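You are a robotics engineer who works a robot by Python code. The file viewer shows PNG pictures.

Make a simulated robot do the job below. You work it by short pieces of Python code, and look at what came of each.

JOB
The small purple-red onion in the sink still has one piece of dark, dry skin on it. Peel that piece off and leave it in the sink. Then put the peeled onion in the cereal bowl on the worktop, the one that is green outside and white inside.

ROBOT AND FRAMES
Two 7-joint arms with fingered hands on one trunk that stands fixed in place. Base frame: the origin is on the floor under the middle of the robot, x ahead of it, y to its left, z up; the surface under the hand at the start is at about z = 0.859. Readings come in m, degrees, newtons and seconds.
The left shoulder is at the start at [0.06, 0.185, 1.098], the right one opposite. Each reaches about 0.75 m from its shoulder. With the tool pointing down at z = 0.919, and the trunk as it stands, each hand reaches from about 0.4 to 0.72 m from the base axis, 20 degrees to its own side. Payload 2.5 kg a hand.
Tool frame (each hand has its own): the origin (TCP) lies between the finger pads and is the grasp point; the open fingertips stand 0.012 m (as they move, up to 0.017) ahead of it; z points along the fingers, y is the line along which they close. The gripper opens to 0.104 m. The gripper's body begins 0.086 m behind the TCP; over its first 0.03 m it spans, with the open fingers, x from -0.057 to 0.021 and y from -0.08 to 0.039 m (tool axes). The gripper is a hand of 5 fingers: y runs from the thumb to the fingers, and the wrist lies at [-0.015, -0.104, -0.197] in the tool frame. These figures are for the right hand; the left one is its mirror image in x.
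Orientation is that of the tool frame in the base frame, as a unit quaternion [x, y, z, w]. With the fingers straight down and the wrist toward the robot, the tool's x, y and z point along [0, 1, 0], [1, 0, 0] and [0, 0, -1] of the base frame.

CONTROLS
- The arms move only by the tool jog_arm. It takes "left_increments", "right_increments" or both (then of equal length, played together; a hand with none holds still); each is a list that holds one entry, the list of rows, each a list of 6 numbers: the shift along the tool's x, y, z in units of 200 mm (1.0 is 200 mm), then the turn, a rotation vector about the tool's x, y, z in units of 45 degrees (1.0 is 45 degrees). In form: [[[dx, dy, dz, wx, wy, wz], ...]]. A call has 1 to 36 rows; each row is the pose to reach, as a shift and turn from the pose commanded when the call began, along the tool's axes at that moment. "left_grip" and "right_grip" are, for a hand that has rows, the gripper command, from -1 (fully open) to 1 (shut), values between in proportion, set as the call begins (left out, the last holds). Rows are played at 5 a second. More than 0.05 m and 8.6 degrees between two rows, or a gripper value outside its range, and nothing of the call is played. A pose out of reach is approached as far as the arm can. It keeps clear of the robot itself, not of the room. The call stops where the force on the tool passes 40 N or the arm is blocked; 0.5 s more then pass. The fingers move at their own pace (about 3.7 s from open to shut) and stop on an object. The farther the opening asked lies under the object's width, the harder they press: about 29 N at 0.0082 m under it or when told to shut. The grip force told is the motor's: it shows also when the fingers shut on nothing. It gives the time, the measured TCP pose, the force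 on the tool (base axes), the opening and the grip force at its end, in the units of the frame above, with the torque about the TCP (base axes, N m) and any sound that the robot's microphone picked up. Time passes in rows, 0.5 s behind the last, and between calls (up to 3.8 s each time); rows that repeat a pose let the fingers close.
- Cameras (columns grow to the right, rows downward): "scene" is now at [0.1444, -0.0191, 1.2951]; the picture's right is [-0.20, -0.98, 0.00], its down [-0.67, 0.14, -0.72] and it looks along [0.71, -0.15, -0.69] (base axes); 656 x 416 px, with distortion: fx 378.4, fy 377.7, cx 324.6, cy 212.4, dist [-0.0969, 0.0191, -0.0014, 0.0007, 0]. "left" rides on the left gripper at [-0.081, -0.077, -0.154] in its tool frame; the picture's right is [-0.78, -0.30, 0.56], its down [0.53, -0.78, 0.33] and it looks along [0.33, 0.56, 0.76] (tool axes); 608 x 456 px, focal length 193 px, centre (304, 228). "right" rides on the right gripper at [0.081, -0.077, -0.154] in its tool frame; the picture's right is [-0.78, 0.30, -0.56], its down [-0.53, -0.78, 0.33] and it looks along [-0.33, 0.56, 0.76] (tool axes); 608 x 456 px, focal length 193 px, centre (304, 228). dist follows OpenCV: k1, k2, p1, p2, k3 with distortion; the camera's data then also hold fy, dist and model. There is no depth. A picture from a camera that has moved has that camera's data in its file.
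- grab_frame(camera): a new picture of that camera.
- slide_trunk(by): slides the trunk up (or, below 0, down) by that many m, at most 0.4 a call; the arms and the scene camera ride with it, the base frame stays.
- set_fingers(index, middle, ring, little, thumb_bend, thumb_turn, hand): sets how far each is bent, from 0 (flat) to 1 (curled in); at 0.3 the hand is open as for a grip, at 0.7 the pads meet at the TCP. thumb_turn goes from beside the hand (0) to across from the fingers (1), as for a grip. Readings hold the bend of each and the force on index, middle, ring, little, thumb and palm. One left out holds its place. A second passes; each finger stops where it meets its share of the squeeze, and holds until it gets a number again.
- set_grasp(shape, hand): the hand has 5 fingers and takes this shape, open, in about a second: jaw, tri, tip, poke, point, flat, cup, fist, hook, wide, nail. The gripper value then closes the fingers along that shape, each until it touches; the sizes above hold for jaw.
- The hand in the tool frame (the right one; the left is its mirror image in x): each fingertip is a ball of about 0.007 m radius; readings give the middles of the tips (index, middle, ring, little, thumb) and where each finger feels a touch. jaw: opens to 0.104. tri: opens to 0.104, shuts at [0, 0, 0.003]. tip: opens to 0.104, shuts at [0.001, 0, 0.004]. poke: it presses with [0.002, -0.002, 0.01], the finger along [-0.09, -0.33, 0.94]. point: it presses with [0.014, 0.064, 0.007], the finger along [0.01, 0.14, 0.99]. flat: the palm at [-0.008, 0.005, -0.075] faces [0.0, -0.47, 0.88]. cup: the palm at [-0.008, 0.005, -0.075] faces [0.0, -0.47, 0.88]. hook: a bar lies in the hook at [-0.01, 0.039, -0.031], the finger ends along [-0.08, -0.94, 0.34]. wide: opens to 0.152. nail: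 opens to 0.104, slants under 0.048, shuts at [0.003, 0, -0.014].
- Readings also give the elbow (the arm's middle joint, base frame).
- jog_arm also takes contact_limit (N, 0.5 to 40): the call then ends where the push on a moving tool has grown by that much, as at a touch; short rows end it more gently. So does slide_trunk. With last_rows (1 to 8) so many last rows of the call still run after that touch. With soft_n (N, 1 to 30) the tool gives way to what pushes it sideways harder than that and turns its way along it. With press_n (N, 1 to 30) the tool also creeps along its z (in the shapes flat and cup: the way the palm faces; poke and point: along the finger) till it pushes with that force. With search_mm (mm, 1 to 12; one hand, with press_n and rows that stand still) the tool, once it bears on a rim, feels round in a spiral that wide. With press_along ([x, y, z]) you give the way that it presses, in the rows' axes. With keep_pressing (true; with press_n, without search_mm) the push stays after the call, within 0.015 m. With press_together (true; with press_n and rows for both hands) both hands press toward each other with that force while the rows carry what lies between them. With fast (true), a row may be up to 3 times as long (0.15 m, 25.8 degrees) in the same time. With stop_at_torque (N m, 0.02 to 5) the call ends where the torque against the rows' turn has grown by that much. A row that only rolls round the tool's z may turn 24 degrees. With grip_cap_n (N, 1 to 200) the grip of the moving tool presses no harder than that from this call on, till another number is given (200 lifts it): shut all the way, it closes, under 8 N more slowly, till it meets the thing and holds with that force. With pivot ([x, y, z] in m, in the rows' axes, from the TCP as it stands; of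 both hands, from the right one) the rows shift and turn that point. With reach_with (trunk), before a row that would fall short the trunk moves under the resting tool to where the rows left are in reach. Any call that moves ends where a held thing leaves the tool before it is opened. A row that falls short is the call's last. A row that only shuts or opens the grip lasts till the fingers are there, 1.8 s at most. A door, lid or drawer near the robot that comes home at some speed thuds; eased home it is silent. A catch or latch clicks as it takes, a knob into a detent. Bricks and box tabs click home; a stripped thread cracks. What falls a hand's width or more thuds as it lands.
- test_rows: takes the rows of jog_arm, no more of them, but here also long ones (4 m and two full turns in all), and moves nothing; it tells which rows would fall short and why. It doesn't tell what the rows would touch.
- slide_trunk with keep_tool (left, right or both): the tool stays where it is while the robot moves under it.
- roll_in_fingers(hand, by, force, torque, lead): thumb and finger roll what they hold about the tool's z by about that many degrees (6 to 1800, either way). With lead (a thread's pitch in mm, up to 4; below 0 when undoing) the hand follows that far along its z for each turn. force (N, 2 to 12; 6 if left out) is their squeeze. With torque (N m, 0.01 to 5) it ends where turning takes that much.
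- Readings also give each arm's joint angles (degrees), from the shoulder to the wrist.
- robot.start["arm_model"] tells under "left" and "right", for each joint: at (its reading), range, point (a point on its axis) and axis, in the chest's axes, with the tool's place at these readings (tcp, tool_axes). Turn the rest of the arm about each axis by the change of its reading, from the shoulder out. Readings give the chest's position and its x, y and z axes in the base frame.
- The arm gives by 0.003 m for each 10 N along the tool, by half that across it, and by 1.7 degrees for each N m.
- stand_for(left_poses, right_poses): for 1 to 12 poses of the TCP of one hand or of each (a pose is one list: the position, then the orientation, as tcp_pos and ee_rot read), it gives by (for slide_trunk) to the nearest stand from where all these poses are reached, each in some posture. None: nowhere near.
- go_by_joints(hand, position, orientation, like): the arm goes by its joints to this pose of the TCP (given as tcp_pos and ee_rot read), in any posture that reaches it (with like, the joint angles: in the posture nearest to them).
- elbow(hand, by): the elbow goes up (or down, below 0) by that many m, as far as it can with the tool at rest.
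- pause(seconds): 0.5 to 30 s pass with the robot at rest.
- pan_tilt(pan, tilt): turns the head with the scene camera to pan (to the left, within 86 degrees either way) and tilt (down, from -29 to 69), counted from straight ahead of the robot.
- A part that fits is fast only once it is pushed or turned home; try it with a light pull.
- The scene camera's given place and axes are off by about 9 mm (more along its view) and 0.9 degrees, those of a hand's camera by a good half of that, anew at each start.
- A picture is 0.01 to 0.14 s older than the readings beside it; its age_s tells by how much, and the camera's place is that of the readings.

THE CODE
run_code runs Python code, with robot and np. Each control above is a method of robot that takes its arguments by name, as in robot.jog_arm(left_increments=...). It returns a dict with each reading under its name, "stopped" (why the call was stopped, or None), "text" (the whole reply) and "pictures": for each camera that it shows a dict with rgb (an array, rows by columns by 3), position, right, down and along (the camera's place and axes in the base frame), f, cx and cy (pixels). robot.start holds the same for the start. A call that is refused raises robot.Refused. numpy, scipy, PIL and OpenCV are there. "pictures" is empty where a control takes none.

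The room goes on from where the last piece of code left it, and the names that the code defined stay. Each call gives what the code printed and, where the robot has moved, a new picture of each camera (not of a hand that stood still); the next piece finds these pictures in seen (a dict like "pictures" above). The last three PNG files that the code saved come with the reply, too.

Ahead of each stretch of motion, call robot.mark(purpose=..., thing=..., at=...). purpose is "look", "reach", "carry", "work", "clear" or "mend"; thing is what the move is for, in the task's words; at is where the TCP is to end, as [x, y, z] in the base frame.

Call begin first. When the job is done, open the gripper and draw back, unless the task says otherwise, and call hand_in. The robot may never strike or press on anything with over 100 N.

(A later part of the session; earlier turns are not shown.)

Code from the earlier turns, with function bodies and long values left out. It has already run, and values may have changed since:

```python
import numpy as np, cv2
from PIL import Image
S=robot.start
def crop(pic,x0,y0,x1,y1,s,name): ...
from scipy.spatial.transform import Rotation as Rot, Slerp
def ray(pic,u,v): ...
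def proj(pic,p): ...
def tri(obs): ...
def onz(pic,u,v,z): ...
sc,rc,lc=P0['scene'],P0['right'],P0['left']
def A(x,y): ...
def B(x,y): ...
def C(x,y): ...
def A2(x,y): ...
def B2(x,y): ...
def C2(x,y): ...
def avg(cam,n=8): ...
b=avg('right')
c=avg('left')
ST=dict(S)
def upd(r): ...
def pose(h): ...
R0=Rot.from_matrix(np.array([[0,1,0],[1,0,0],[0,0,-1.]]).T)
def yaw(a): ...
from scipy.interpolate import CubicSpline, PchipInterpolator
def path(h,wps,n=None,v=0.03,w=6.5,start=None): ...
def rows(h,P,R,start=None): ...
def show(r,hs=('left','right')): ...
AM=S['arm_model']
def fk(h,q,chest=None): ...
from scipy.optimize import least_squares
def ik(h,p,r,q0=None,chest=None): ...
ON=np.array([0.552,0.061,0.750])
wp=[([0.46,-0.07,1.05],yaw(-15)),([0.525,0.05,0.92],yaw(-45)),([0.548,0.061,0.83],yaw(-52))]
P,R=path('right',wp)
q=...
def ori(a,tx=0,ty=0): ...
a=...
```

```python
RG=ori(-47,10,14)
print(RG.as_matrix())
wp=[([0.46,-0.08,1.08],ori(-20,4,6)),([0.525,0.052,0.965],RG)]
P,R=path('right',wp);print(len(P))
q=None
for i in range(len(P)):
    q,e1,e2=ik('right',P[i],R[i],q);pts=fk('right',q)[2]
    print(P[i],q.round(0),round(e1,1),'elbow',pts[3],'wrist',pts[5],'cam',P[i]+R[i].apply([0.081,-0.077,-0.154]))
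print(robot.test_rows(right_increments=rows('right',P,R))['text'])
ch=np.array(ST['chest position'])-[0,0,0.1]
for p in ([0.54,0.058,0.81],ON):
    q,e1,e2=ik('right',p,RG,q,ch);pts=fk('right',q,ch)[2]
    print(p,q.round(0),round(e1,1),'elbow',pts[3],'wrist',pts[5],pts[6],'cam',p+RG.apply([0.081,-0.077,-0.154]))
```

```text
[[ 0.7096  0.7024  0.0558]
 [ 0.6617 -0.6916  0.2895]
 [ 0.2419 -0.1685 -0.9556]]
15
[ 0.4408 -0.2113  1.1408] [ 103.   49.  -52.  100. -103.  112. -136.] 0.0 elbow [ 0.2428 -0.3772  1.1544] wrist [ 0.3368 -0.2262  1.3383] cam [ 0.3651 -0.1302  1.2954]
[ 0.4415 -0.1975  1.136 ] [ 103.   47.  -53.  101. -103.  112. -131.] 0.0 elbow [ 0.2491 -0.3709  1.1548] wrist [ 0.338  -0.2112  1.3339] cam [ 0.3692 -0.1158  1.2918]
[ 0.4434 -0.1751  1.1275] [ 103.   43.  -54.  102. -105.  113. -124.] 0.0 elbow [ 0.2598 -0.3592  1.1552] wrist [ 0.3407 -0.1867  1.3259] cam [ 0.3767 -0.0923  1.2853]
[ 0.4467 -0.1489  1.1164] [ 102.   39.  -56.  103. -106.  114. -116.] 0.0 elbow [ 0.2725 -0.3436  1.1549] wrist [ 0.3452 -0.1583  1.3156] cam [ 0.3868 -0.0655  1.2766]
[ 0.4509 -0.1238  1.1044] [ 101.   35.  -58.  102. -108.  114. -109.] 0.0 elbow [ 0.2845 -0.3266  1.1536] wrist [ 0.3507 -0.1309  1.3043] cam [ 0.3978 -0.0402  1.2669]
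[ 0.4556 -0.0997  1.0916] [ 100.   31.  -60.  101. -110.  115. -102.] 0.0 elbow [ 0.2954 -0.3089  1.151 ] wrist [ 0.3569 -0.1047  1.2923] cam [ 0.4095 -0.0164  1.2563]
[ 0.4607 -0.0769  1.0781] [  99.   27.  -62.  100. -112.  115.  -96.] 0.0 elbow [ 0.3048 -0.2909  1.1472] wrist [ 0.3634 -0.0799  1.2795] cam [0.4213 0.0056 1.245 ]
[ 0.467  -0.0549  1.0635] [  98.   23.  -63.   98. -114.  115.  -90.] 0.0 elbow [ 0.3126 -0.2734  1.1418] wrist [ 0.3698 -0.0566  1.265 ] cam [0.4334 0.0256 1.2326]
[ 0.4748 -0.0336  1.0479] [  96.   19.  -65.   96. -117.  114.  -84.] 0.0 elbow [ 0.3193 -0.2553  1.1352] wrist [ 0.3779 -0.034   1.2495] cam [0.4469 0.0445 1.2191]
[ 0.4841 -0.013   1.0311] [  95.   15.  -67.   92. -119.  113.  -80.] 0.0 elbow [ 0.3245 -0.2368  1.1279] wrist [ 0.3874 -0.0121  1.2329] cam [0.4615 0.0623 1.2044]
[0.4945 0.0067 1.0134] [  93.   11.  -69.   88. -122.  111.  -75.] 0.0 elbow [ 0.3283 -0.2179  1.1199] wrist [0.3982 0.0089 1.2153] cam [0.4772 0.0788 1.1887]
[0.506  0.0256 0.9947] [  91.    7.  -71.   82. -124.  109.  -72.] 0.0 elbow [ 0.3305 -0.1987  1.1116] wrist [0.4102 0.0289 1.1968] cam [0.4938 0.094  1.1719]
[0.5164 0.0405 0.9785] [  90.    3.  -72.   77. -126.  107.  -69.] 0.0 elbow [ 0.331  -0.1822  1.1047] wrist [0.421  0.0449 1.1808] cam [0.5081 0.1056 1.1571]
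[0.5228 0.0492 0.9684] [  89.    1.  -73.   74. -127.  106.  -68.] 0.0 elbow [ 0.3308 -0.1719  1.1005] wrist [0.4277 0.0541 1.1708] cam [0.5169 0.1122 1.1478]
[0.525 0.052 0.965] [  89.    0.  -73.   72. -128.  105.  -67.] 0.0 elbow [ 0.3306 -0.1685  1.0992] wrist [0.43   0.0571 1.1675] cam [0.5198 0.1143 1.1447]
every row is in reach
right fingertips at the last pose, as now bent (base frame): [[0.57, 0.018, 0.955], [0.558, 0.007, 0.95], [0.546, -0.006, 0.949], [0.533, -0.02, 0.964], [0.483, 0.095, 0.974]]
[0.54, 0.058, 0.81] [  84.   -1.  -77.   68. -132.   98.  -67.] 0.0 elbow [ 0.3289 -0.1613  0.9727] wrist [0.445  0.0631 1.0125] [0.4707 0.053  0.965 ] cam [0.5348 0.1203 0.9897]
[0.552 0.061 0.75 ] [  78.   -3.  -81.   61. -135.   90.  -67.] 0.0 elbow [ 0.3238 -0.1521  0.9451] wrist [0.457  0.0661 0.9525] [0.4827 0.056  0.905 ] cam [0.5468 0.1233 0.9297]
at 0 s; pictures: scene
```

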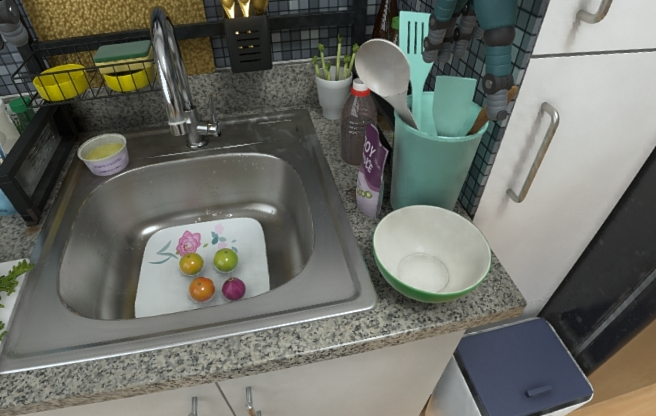

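```python
def move(h,wps,grip=None,n=None,v=0.03,w=6.5,**kw):
    P,R=path(h,wps,n,v,w);a={h+'_increments':rows(h,P,R)}
    if grip is not None:a[h+'_grip']=grip
    return upd(robot.jog_arm(**a,**kw))
robot.mark(purpose='reach',thing='onion',at=[0.525,0.052,0.87])
r=upd(robot.set_grasp(shape='tri',hand='right'));show(r,['right'])
r=move('right',[([0.46,-0.08,1.07],ori(-20,4,6)),([0.525,0.052,0.93],RG)],grip=-0.35);show(r,['right'])
if not r['stopped']:
    r=upd(robot.slide_trunk(by=-0.06));show(r);print(r['chest position'])
```

```text
t 0.9 stopped: None
  right tcp_pos [0.4409, -0.2162, 1.1418]
  right ee_rot [0.707, 0.707, 0.0, -0.001]
  right contact_force [0.0, -0.5, 0.1]
  right torque [0.05, 0.0, 0.0]
  right grip_width 0.1019
  right grasp_force 0.0
  right bend [0.31, 0.3, 0.92, 0.92, 0.3, 0.97]
  right finger forces [0.0, 0.1, 0.0, 0.0, 0.1, 0.1]
  right fingertips [[0.0098, 0.0577, 0.0033], [-0.0084, 0.0595, 0.0041], [-0.0255, -0.0083, -0.0512], [-0.0373, -0.0086, -0.0561], [0.0, -0.059, 0.0019]]
  right joint angles [103.9, 49.0, -51.5, 100.0, -102.2, 112.3, -136.5]
  right elbow [0.2413, -0.3783, 1.1545]
[]
t 5.0 stopped: None
  right tcp_pos [0.5236, 0.0529, 0.9317]
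  right ee_rot [0.916, 0.373, 0.08, -0.125]
  right contact_force [-0.7, -0.5, -0.3]
  right torque [0.03, -0.02, 0.0]
  right grip_width 0.0715
  right grasp_force 0.1
  right bend [0.43, 0.43, 0.95, 0.96, 0.43, 0.99]
  right finger forces [0.0, 0.1, 0.1, 0.0, 0.0, 0.0]
  right fingertips [[0.0087, 0.0419, 0.0038], [-0.0084, 0.0423, 0.0044], [-0.0254, -0.0068, -0.0543], [-0.0368, -0.0076, -0.0624], [0.0001, -0.0425, 0.0032]]
  right joint angles [96.0, 3.1, -90.3, 75.7, -114.6, 93.4, -58.4]
  right elbow [0.3288, -0.1785, 1.1259]
[("right joints allow a turn about the tool's z of", [40.0, -90.0])]
t 6.3 stopped: None
  left tcp_pos [0.3616, 0.1245, 1.1609]
  left ee_rot [0.707, 0.707, -0.002, -0.001]
  left contact_force [0.8, 1.4, -0.9]
  left torque [-0.02, 0.01, 0.03]
  left grip_width 0.1033
  left grasp_force 0.1
  left bend [0.3, 0.3, 0.3, 0.3, 0.3, 0.97]
  left finger forces [0.1, 0.0, 0.1, 0.1, 0.1, 0.1]
  left fingertips [[-0.0055, 0.0575, 0.0027], [0.0116, 0.0591, 0.004], [0.028, 0.0602, -0.0001], [0.0434, 0.0577, -0.019], [0.0002, -0.0593, 0.0022]]
  left joint angles [132.2, 37.1, -66.7, 97.2, 98.0, -115.5, 62.7]
  left elbow [0.2253, 0.3322, 1.195]
  right tcp_pos [0.5238, 0.0525, 0.8723]
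  right ee_rot [0.916, 0.373, 0.08, -0.125]
  right contact_force [0.5, -0.1, -1.0]
  right torque [0.01, 0.0, 0.01]
  right grip_width 0.0715
  right grasp_force 0.1
  right bend [0.43, 0.43, 0.95, 0.96, 0.43, 0.99]
  right finger forces [0.0, 0.1, 0.0, 0.0, 0.0, 0.0]
  right fingertips [[0.0087, 0.0419, 0.0038], [-0.0084, 0.0423, 0.0044], [-0.0254, -0.0068, -0.0543], [-0.0368, -0.0076, -0.0624], [0.0001, -0.0425, 0.0032]]
  right joint angles [96.2, 3.1, -90.2, 75.6, -114.5, 93.4, -58.5]
  right elbow [0.3289, -0.1799, 1.0673]
[]
[0.0042, 0.0007, 1.038]
at 6 s; pictures: scene, right, left
```

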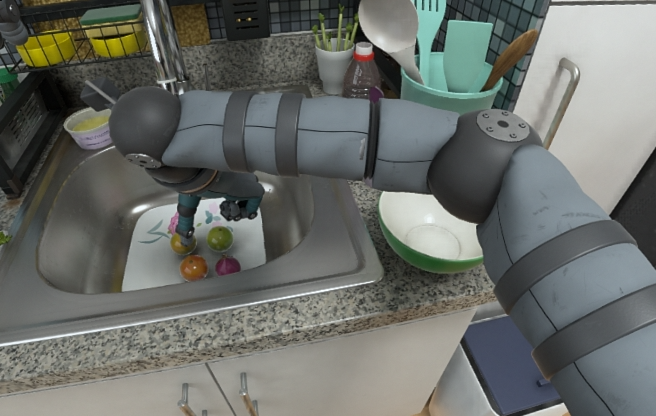

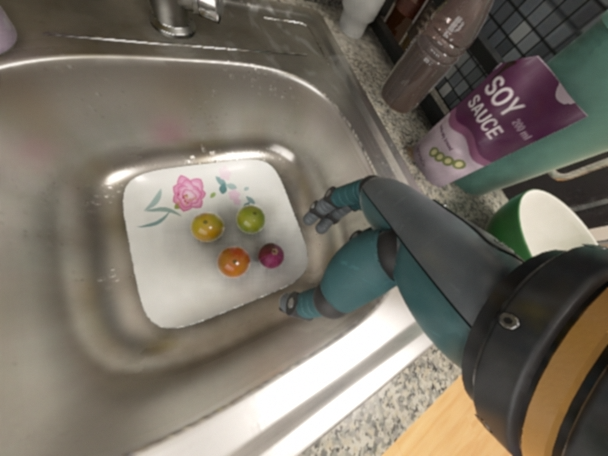

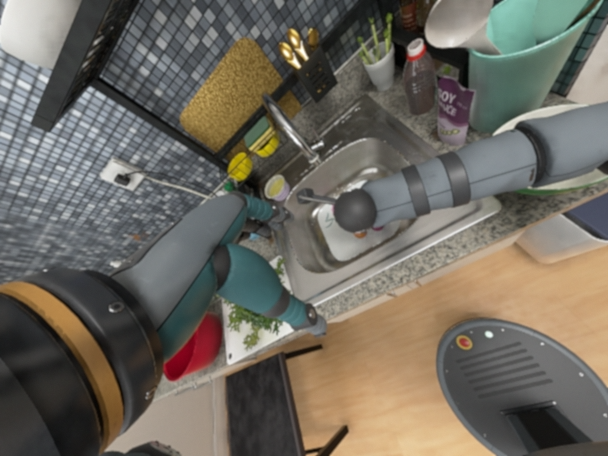

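```python
r1=avg('right',10);s1=avg('scene',4)
crop(r1,251,236,291,276,22,'a.png');crop(r1,170,165,300,290,8,'b.png')
print(r1['position'],r1['right'],r1['down'],r1['along'])
for d in([0,0,0],[.02,0,0],[0,.02,0],[0,0,.02]):print(d,(proj(r1,ON+d)+.5-[251,236])*22)
```

```text
[0.5185 0.1156 1.0531] [-0.3726 -0.8796  0.2956] [-0.9067  0.2773 -0.3178] [ 0.1977 -0.3864 -0.9009]
[0, 0, 0] [413.5764 552.6321]
[0.02, 0, 0] [319.597  290.5231]
[0, 0.02, 0] [138.4266 651.9526]
[0, 0, 0.02] [453.751  502.8691]
at 6 s; pictures: a.png, b.png
```

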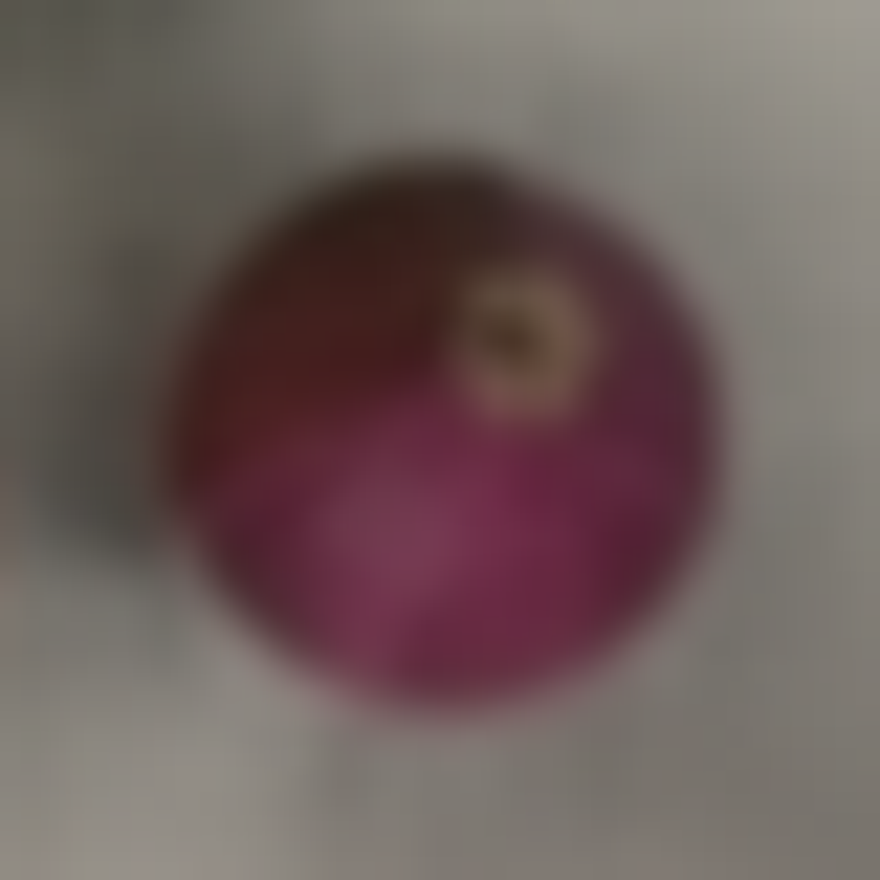

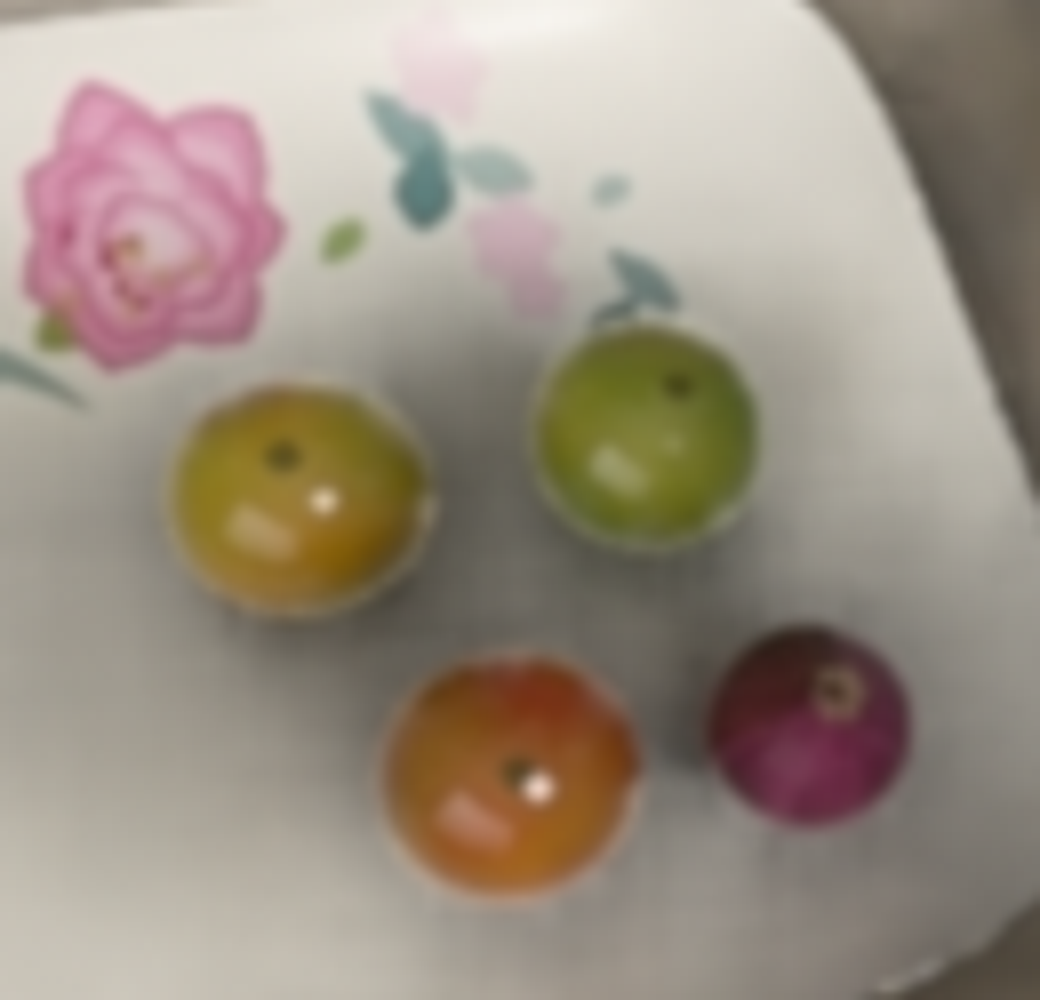

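```python
crop(s1,160,195,270,295,9,'a.png');crop(r1,265,175,365,330,7,'b.png')
p,R_=pose('right')
for t in ST['right_fingertips']:print((proj(r1,p+R_.apply(t))+.5-[265,175])*7)
```

```text
[299.4116 369.9689]
[379.7286 426.1497]
[704.3676 693.5662]
[831.6445 735.9612]
[160.5212 934.0549]
at 6 s; pictures: a.png, b.png
```

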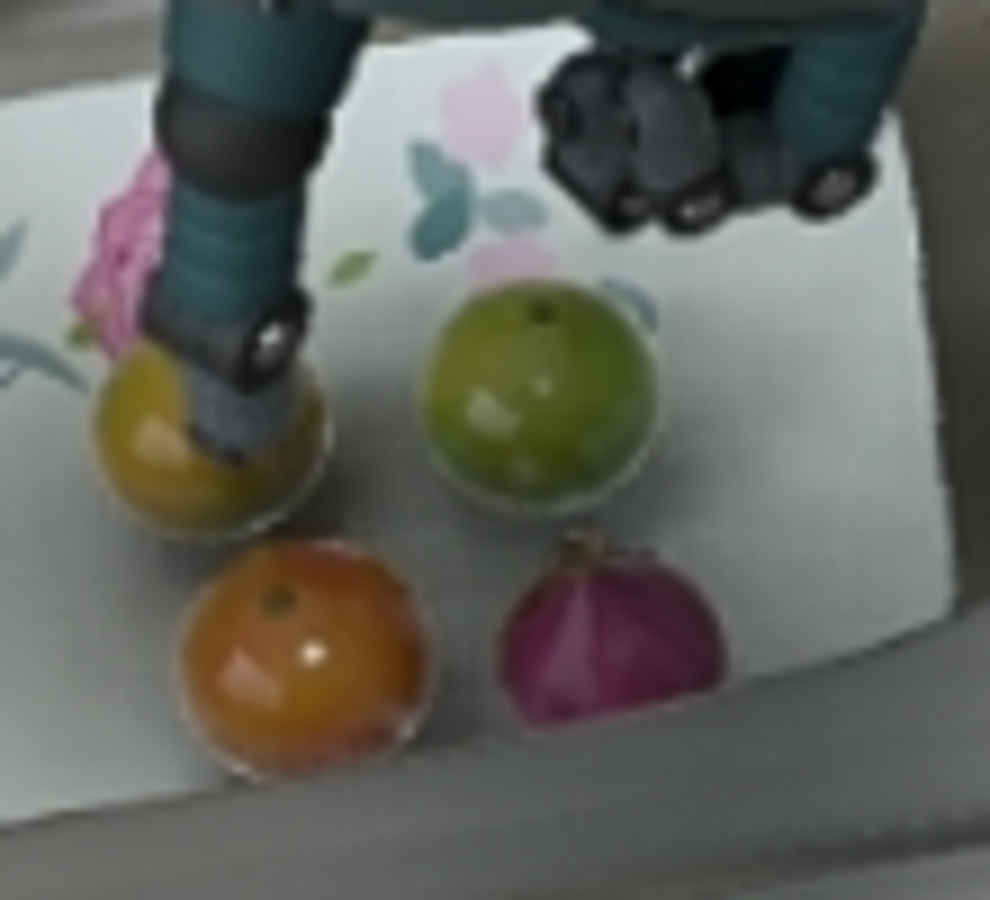

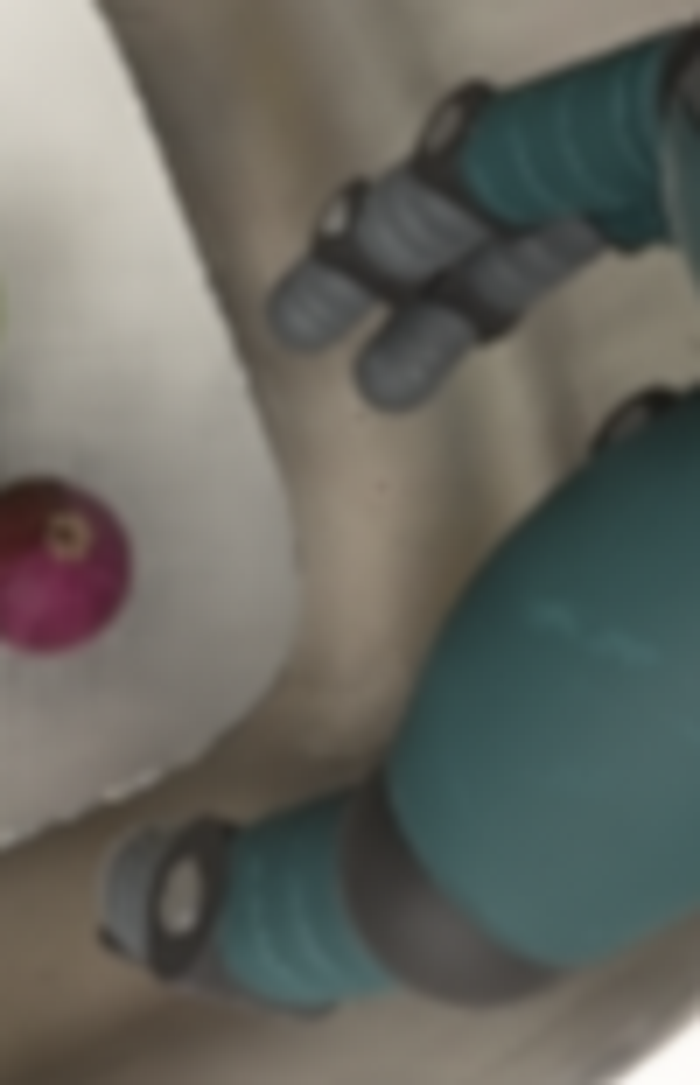

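```python
for pic,n in((sc,'scene'),(rc,'right'),(lc,'left'),(r1,'right'),(s1,'scene')):pic['name']=n
def Z(pic,x0,y0,s): return lambda x,y:(pic,x0+x/s-.5,y0+y/s-.5)
D=Z(r1,170,165,8);E=Z(s1,160,195,9);F=Z(r1,265,175,7)
OBS=dict(onion=[A(591,472),B(455,570),C(520,360),D(809,726)],orange=[A(336,474),B(248,412),C(360,422),D(512,777),E(305,660)],yellow=[A(251,270),B(365,220),C(230,315),D(300,500)],
 green=[A(526,241),B(594,378),C(390,228),D(647,436),E(541,395)],otop=[A(568,395),B(447,519),C(497,330),D(838,692),E(582,552)],leaf=[A(365,123),B(615,192),C(226,180),D(343,241),E(351,269)],
 leaf2=[A(440,90),B(695,220),C(258,145),D(423,195),E(440,228)],gstem=[A(528,178),B(614,347),D(678,385),E(543,311)],ostem=[A(313,431),B(227,381),D(519,773),E(279,599)],ystem=[A(229,211),B(355,172),D(284,456)],
 leaf3=[A(590,90),B(803,313),D(611,189)],bowlbot=[A2(846,546),B2(679,889),C2(835,560)])
p,R_=pose('right');ft=ST['right_fingertips']
KN=[(F(305,313),p+R_.apply(ft[0])),(F(395,373),p+R_.apply(ft[1]))]
CAL={k:np.zeros(6) for k in('scene','right','left')}
def cor(pic,c=None):
    c=CAL[pic['name']] if c is None else c
    M=np.array([pic['right'],pic['down'],pic['along']]).T
    q={k:v for k,v in pic.items()};q['position']=pic['position']+M@c[:3];M2=M@Rot.from_rotvec(c[3:]).as_matrix()
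    q['right'],q['down'],q['along']=M2.T;return q
def bundle():
    names=list(OBS);cams=list(CAL)
    x0=np.r_[np.concatenate([CAL[c] for c in cams]),np.concatenate([tri(OBS[n])[0] for n in names])]
    def f(x):
        cal={c:x[6*i:6*i+6] for i,c in enumerate(cams)};res=[]
        for c in cams:
            k=1 if c=='scene' else .6
            res+=list(cal[c][:3]/(0.006*k))+list(cal[c][3:]/np.radians(0.6*k))
        for j,n in enumerate(names):
            for pic,u,v in OBS[n]:res+=list((proj(cor(pic,cal[pic['name']]),x[18+3*j:21+3*j])-[u,v])/0.6)
        for (pic,u,v),p in KN:res+=list((proj(cor(pic,cal[pic['name']]),p)-[u,v])/0.7)
        return np.array(res)
    s=least_squares(f,x0,x_scale=0.01)
    for i,c in enumerate(cams):CAL[c]=s.x[6*i:6*i+6];print(c,CAL[c][:3]*1000,np.degrees(CAL[c][3:]))
    out={n:s.x[18+3*j:21+3*j] for j,n in enumerate(names)};print('rms',np.sqrt(np.mean(s.fun[18:]**2)),s.fun[-2*len(KN):]);return out
PT=bundle();print(PT)
```

```text
scene [1.6747 0.5155 2.759 ] [-0.3295  0.3525  0.6377]
right [-2.7058  8.0033  5.1276] [-0.1294  0.3935  0.0769]
left [ 0.9373  0.7708 -3.591 ] [0.0663 0.2088 0.1453]
rms 0.26383437566383705 [ 0.6778  0.2848 -1.0127  0.0777]
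{'onion': array([0.5529, 0.0566, 0.7406]), 'orange': array([0.5617, 0.1117, 0.7436]), 'yellow': array([0.6245, 0.1317, 0.7432]), 'green': array([0.619 , 0.0678, 0.7438]), 'otop': array([0.553 , 0.056 , 0.7701]), 'leaf': array([0.6864, 0.1105, 0.721 ]), 'leaf2': array([0.6935, 0.0918, 0.7213]), 'gstem': array([0.6198, 0.0629, 0.7652]), 'ostem': array([0.5588, 0.1111, 0.7641]), 'ystem': array([0.625 , 0.1313, 0.7644]), 'leaf3': array([0.6862, 0.0532, 0.7208]), 'bowlbot': array([ 0.4202, -0.2153,  0.8813])}
at 6 s; pictures: none, as the robot has not moved
```

```python
for z in (0.855,0.865,0.875):
    print(z,onz(cor(sc),*A(591,567)[1:],z),onz(cor(s1),*E(620,712)[1:],z),onz(cor(r1),318,353,z),onz(cor(rc),*B2(300,668)[1:],z))
ON=PT['onion'].copy()
G=ON+RG.apply([0,0,-0.001])
P,R=path('right',[(G,RG)]);print(robot.test_rows(right_increments=rows('right',P,R))['text'])
```

```text
0.855 [0.449  0.0411 0.855 ] [0.4484 0.0381 0.855 ] [0.4393 0.07   0.855 ] [0.4465 0.0245 0.855 ]
0.865 [0.442  0.0397 0.865 ] [0.4404 0.0366 0.865 ] [0.4432 0.0725 0.865 ] [0.4445 0.0208 0.865 ]
0.875 [0.4351 0.0383 0.875 ] [0.4324 0.0351 0.875 ] [0.4471 0.0751 0.875 ] [0.4425 0.0171 0.875 ]
every row is in reach
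right fingertips at the last pose, as now bent (base frame): [[0.589, 0.035, 0.732], [0.576, 0.023, 0.728], [0.527, 0.03, 0.788], [0.517, 0.02, 0.792], [0.523, 0.088, 0.745]]
at 6 s; pictures: scene
```

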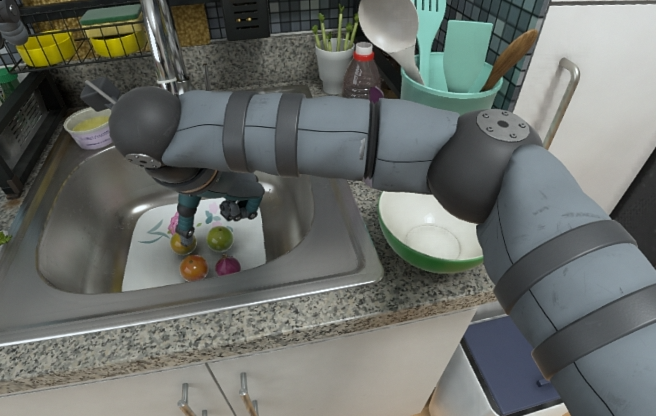

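```python
RG=ori(-50,7,12)
G=ON-RG.apply([0,0,0.002])
robot.mark(purpose='reach',thing='onion',at=G.tolist())
r=move('right',[(G+[0,0,0.048],RG)],grip=-0.2,v=0.022);show(r,['right'])
r2=avg('right',10);r2['name']='right'
u,v=proj(cor(r2),ON);x0,y0=int(u)-25,int(v)-25;crop(r2,x0,y0,x0+50,y0+50,18,'a.png');print(x0,y0,(np.array([u,v])+.5-[x0,y0])*18,(proj(cor(r2),PT['otop'])+.5-[x0,y0])*18)
```

```text
t 7.8 stopped: None
  right tcp_pos [0.5539, 0.0561, 0.7884]
  right ee_rot [0.931, 0.345, 0.078, -0.092]
  right contact_force [-0.1, -0.3, -0.3]
  right torque [0.0, 0.0, -0.03]
  right grip_width 0.0615
  right grasp_force 0.1
  right bend [0.46, 0.46, 0.95, 0.96, 0.47, 1.0]
  right finger forces [0.0, 0.0, 0.1, 0.1, 0.0, 0.1]
  right fingertips [[0.0095, 0.0384, 0.0035], [-0.009, 0.0377, 0.0033], [-0.0254, -0.0068, -0.0543], [-0.0358, -0.0087, -0.0623], [0.0004, -0.0386, 0.0024]]
  right joint angles [85.4, -5.0, -94.1, 59.3, -124.5, 87.7, -59.9]
  right elbow [0.3237, -0.1385, 1.0153]
[("right joints allow a turn about the tool's z of", [20.0, -90.0])]
266 240 [464.8736 459.376 ] [622.3569 363.4295]
at 8 s; pictures: scene, right, a.png
```

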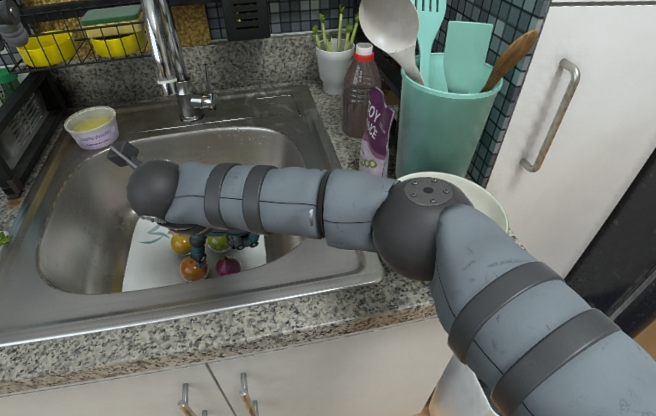

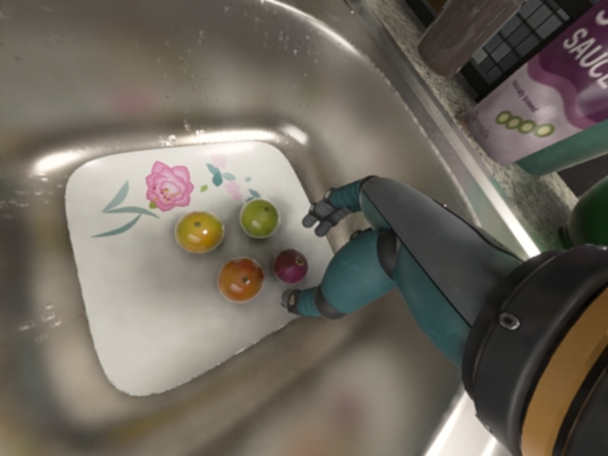

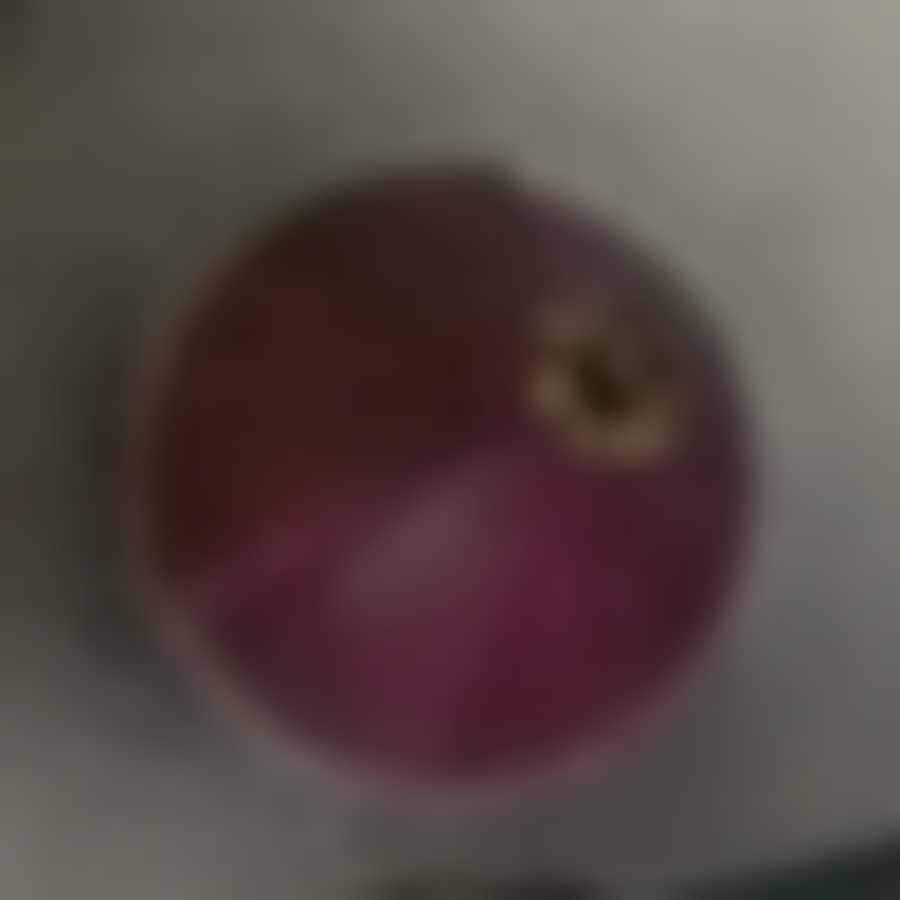

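```python
def avg(cam,n=8):
    ps=[robot.grab_frame(camera=cam)['pictures'][cam] for i in range(n)]
    p=dict(ps[-1]);p['rgb']=np.mean([np.asarray(q['rgb'],float) for q in ps],0);p['name']=cam;return p
def enh(pic,x0,y0,x1,y1,s,name,g=0.6,sh=0.8,pts=()):
    a=np.asarray(pic['rgb'],np.float32)
    a=a+sh*(a-cv2.GaussianBlur(a,(0,0),1.2))
    a=a[max(y0,0):y1,max(x0,0):x1];a=cv2.resize(a,None,fx=s,fy=s,interpolation=cv2.INTER_CUBIC)
    a=np.clip(a/np.percentile(a,99.5),0,1)**g*255;a=np.ascontiguousarray(a.astype(np.uint8))
    for p in pts:
        q=(proj(cor(pic),p)+.5-[max(x0,0),max(y0,0)])*s;cv2.drawMarker(a,(int(q[0]),int(q[1])),(0,255,0),cv2.MARKER_CROSS,14,1)
    Image.fromarray(a).save(name)
r2=avg('right',24);enh(r2,266,240,316,290,18,'a.png')
s2=avg('scene',16);enh(s2,205,243,251,285,20,'b.png')
```

```text
at 8 s; pictures: a.png, b.png
```

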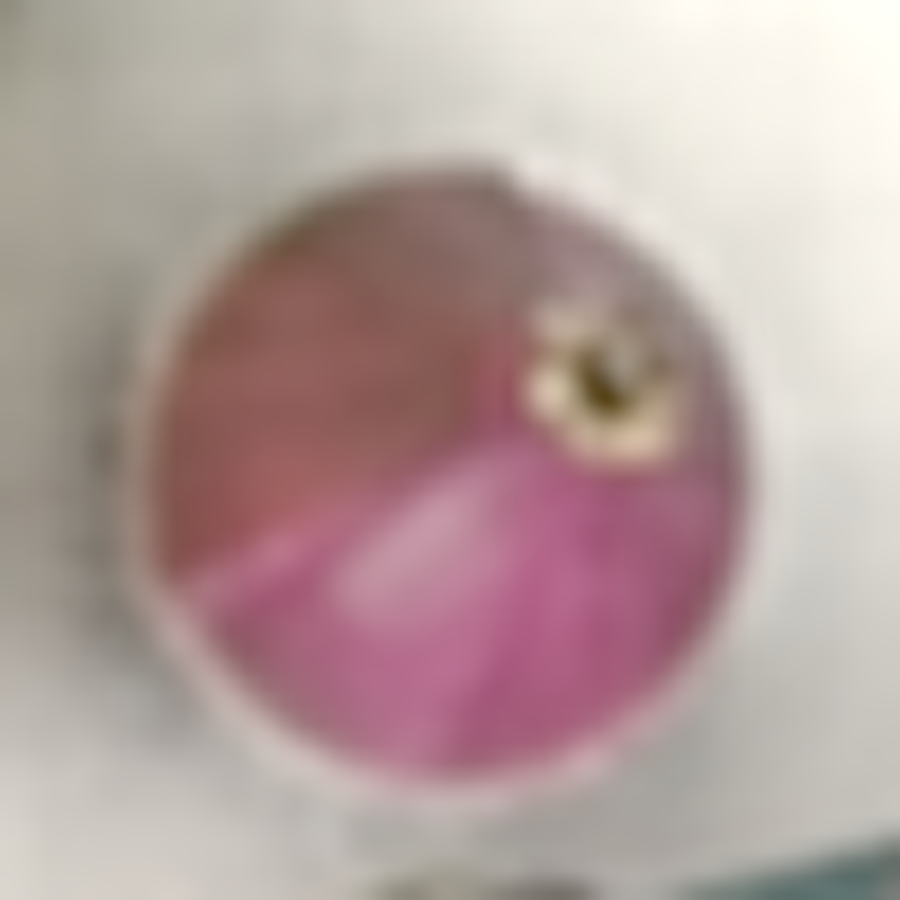

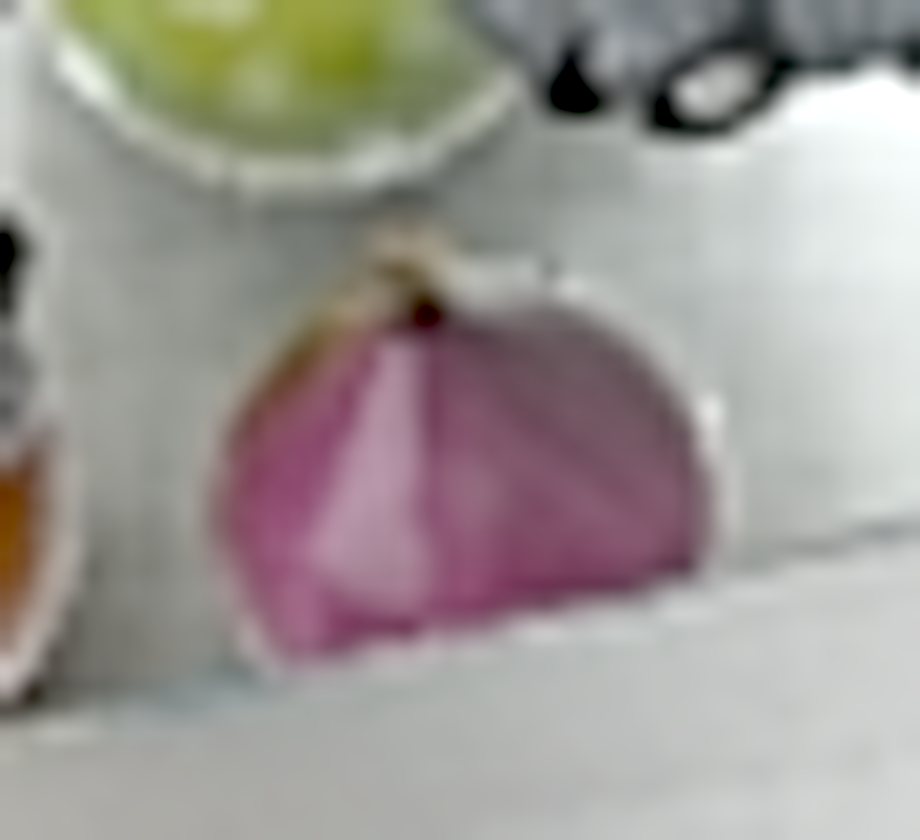

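```python
H=Z(r2,266,240,18)
c=onz(cor(r2),*H(454,482)[1:],0.7406);print(c)
G=c-RG.apply([0,0,0.002])
robot.mark(purpose='reach',thing='onion',at=G.tolist())
r=move('right',[(G,RG)],n=6,contact_limit=5);show(r,['right'])
r3=avg('right',6);enh(r3,262,190,362,320,8,'a.png',pts=[c])
```

```text
[0.5519 0.0579 0.7406]
t 10.0 stopped: None
  right tcp_pos [0.5511, 0.0581, 0.7438]
  right ee_rot [0.931, 0.345, 0.078, -0.093]
  right contact_force [-0.2, 0.0, -0.8]
  right torque [-0.02, -0.01, -0.02]
  right grip_width 0.0615
  right grasp_force 0.0
  right bend [0.46, 0.46, 0.95, 0.96, 0.47, 1.0]
  right finger forces [0.1, 0.0, 0.0, 0.0, 0.1, 0.1]
  right fingertips [[0.0095, 0.0384, 0.0035], [-0.009, 0.0377, 0.0033], [-0.0254, -0.0068, -0.0543], [-0.0358, -0.0087, -0.0623], [0.0004, -0.0386, 0.0024]]
  right joint angles [78.7, -6.1, -93.6, 56.5, -130.6, 84.9, -59.4]
  right elbow [0.3208, -0.1344, 0.9846]
[("right joints allow a turn about the tool's z of", [20.0, -90.0])]
at 10 s; pictures: scene, right, a.png
```

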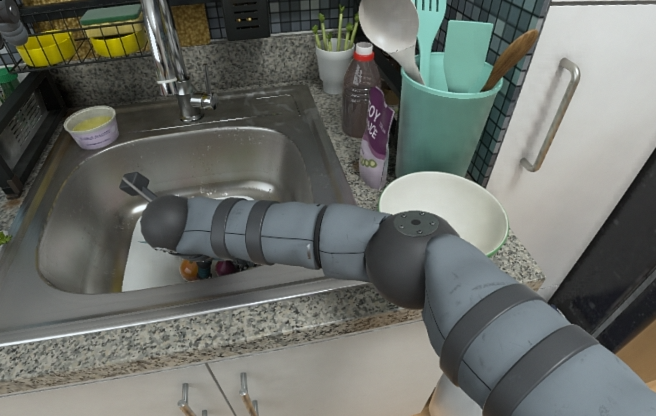

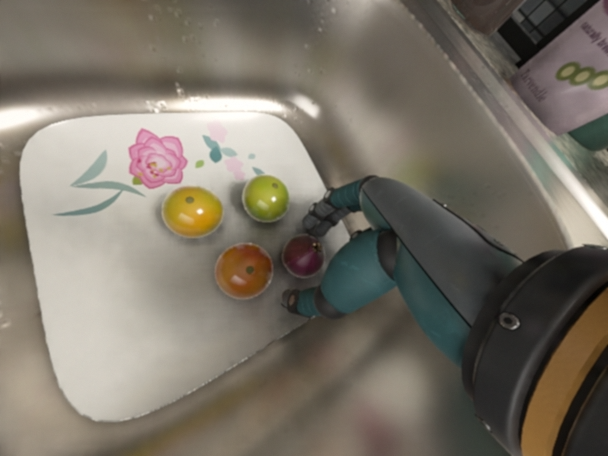

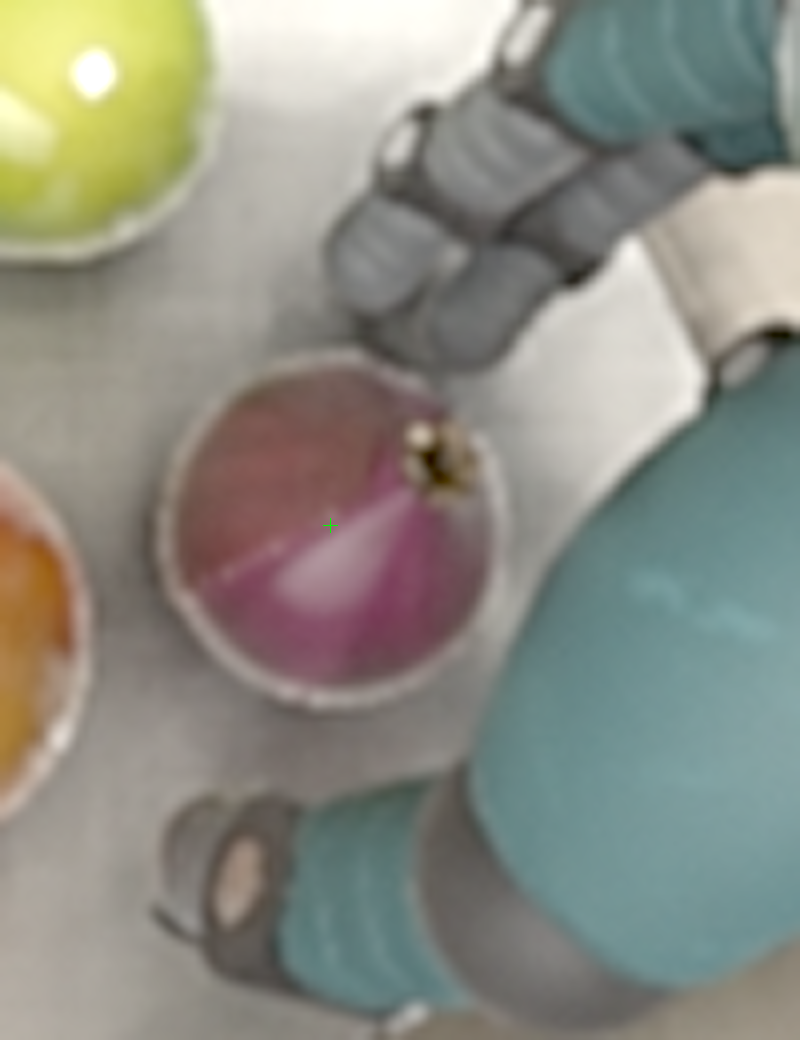

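```python
robot.mark(purpose='reach',thing='onion',at=(G-[0,0,0.001]).tolist())
r=upd(robot.jog_arm(right_increments=[[[0,0,0.002/0.2,0,0,0]]*4],right_grip=1,grip_cap_n=15));show(r,['right'])
r4=avg('right',8);enh(r4,262,190,362,320,8,'a.png',pts=[c])
```

```text
t 11.3 stopped: None
  right tcp_pos [0.551, 0.0575, 0.7409]
  right ee_rot [0.931, 0.345, 0.078, -0.092]
  right contact_force [1.3, -0.8, 0.3]
  right torque [0.0, 0.01, -0.02]
  right grip_width 0.0336
  right grasp_force 4.8
  right bend [0.57, 0.58, 0.95, 0.96, 0.56, 1.0]
  right finger forces [1.0, 1.0, 0.0, 0.0, 1.8, 0.0]
  right fingertips [[0.0086, 0.0231, 0.0049], [-0.0091, 0.0233, 0.0043], [-0.0254, -0.0068, -0.0543], [-0.0358, -0.0087, -0.0623], [0.0001, -0.0271, 0.0024]]
  right joint angles [78.6, -6.2, -93.7, 56.2, -130.7, 84.7, -59.3]
  right elbow [0.3228, -0.1366, 0.982]
[('left_mean force', [-0.15, 0.14, 0.35]), ('right_mean force', [-0.05, -0.13, -0.23]), ('right_touch', [[0.0059, 0.0168, 0.005], [-0.006, 0.0173, 0.0058], None, None, [-0.0001, -0.0213, 0.0038]]), ("right joints allow a turn about the tool's z of", [20.0, -90.0])]
at 11 s; pictures: scene, right, a.png
```

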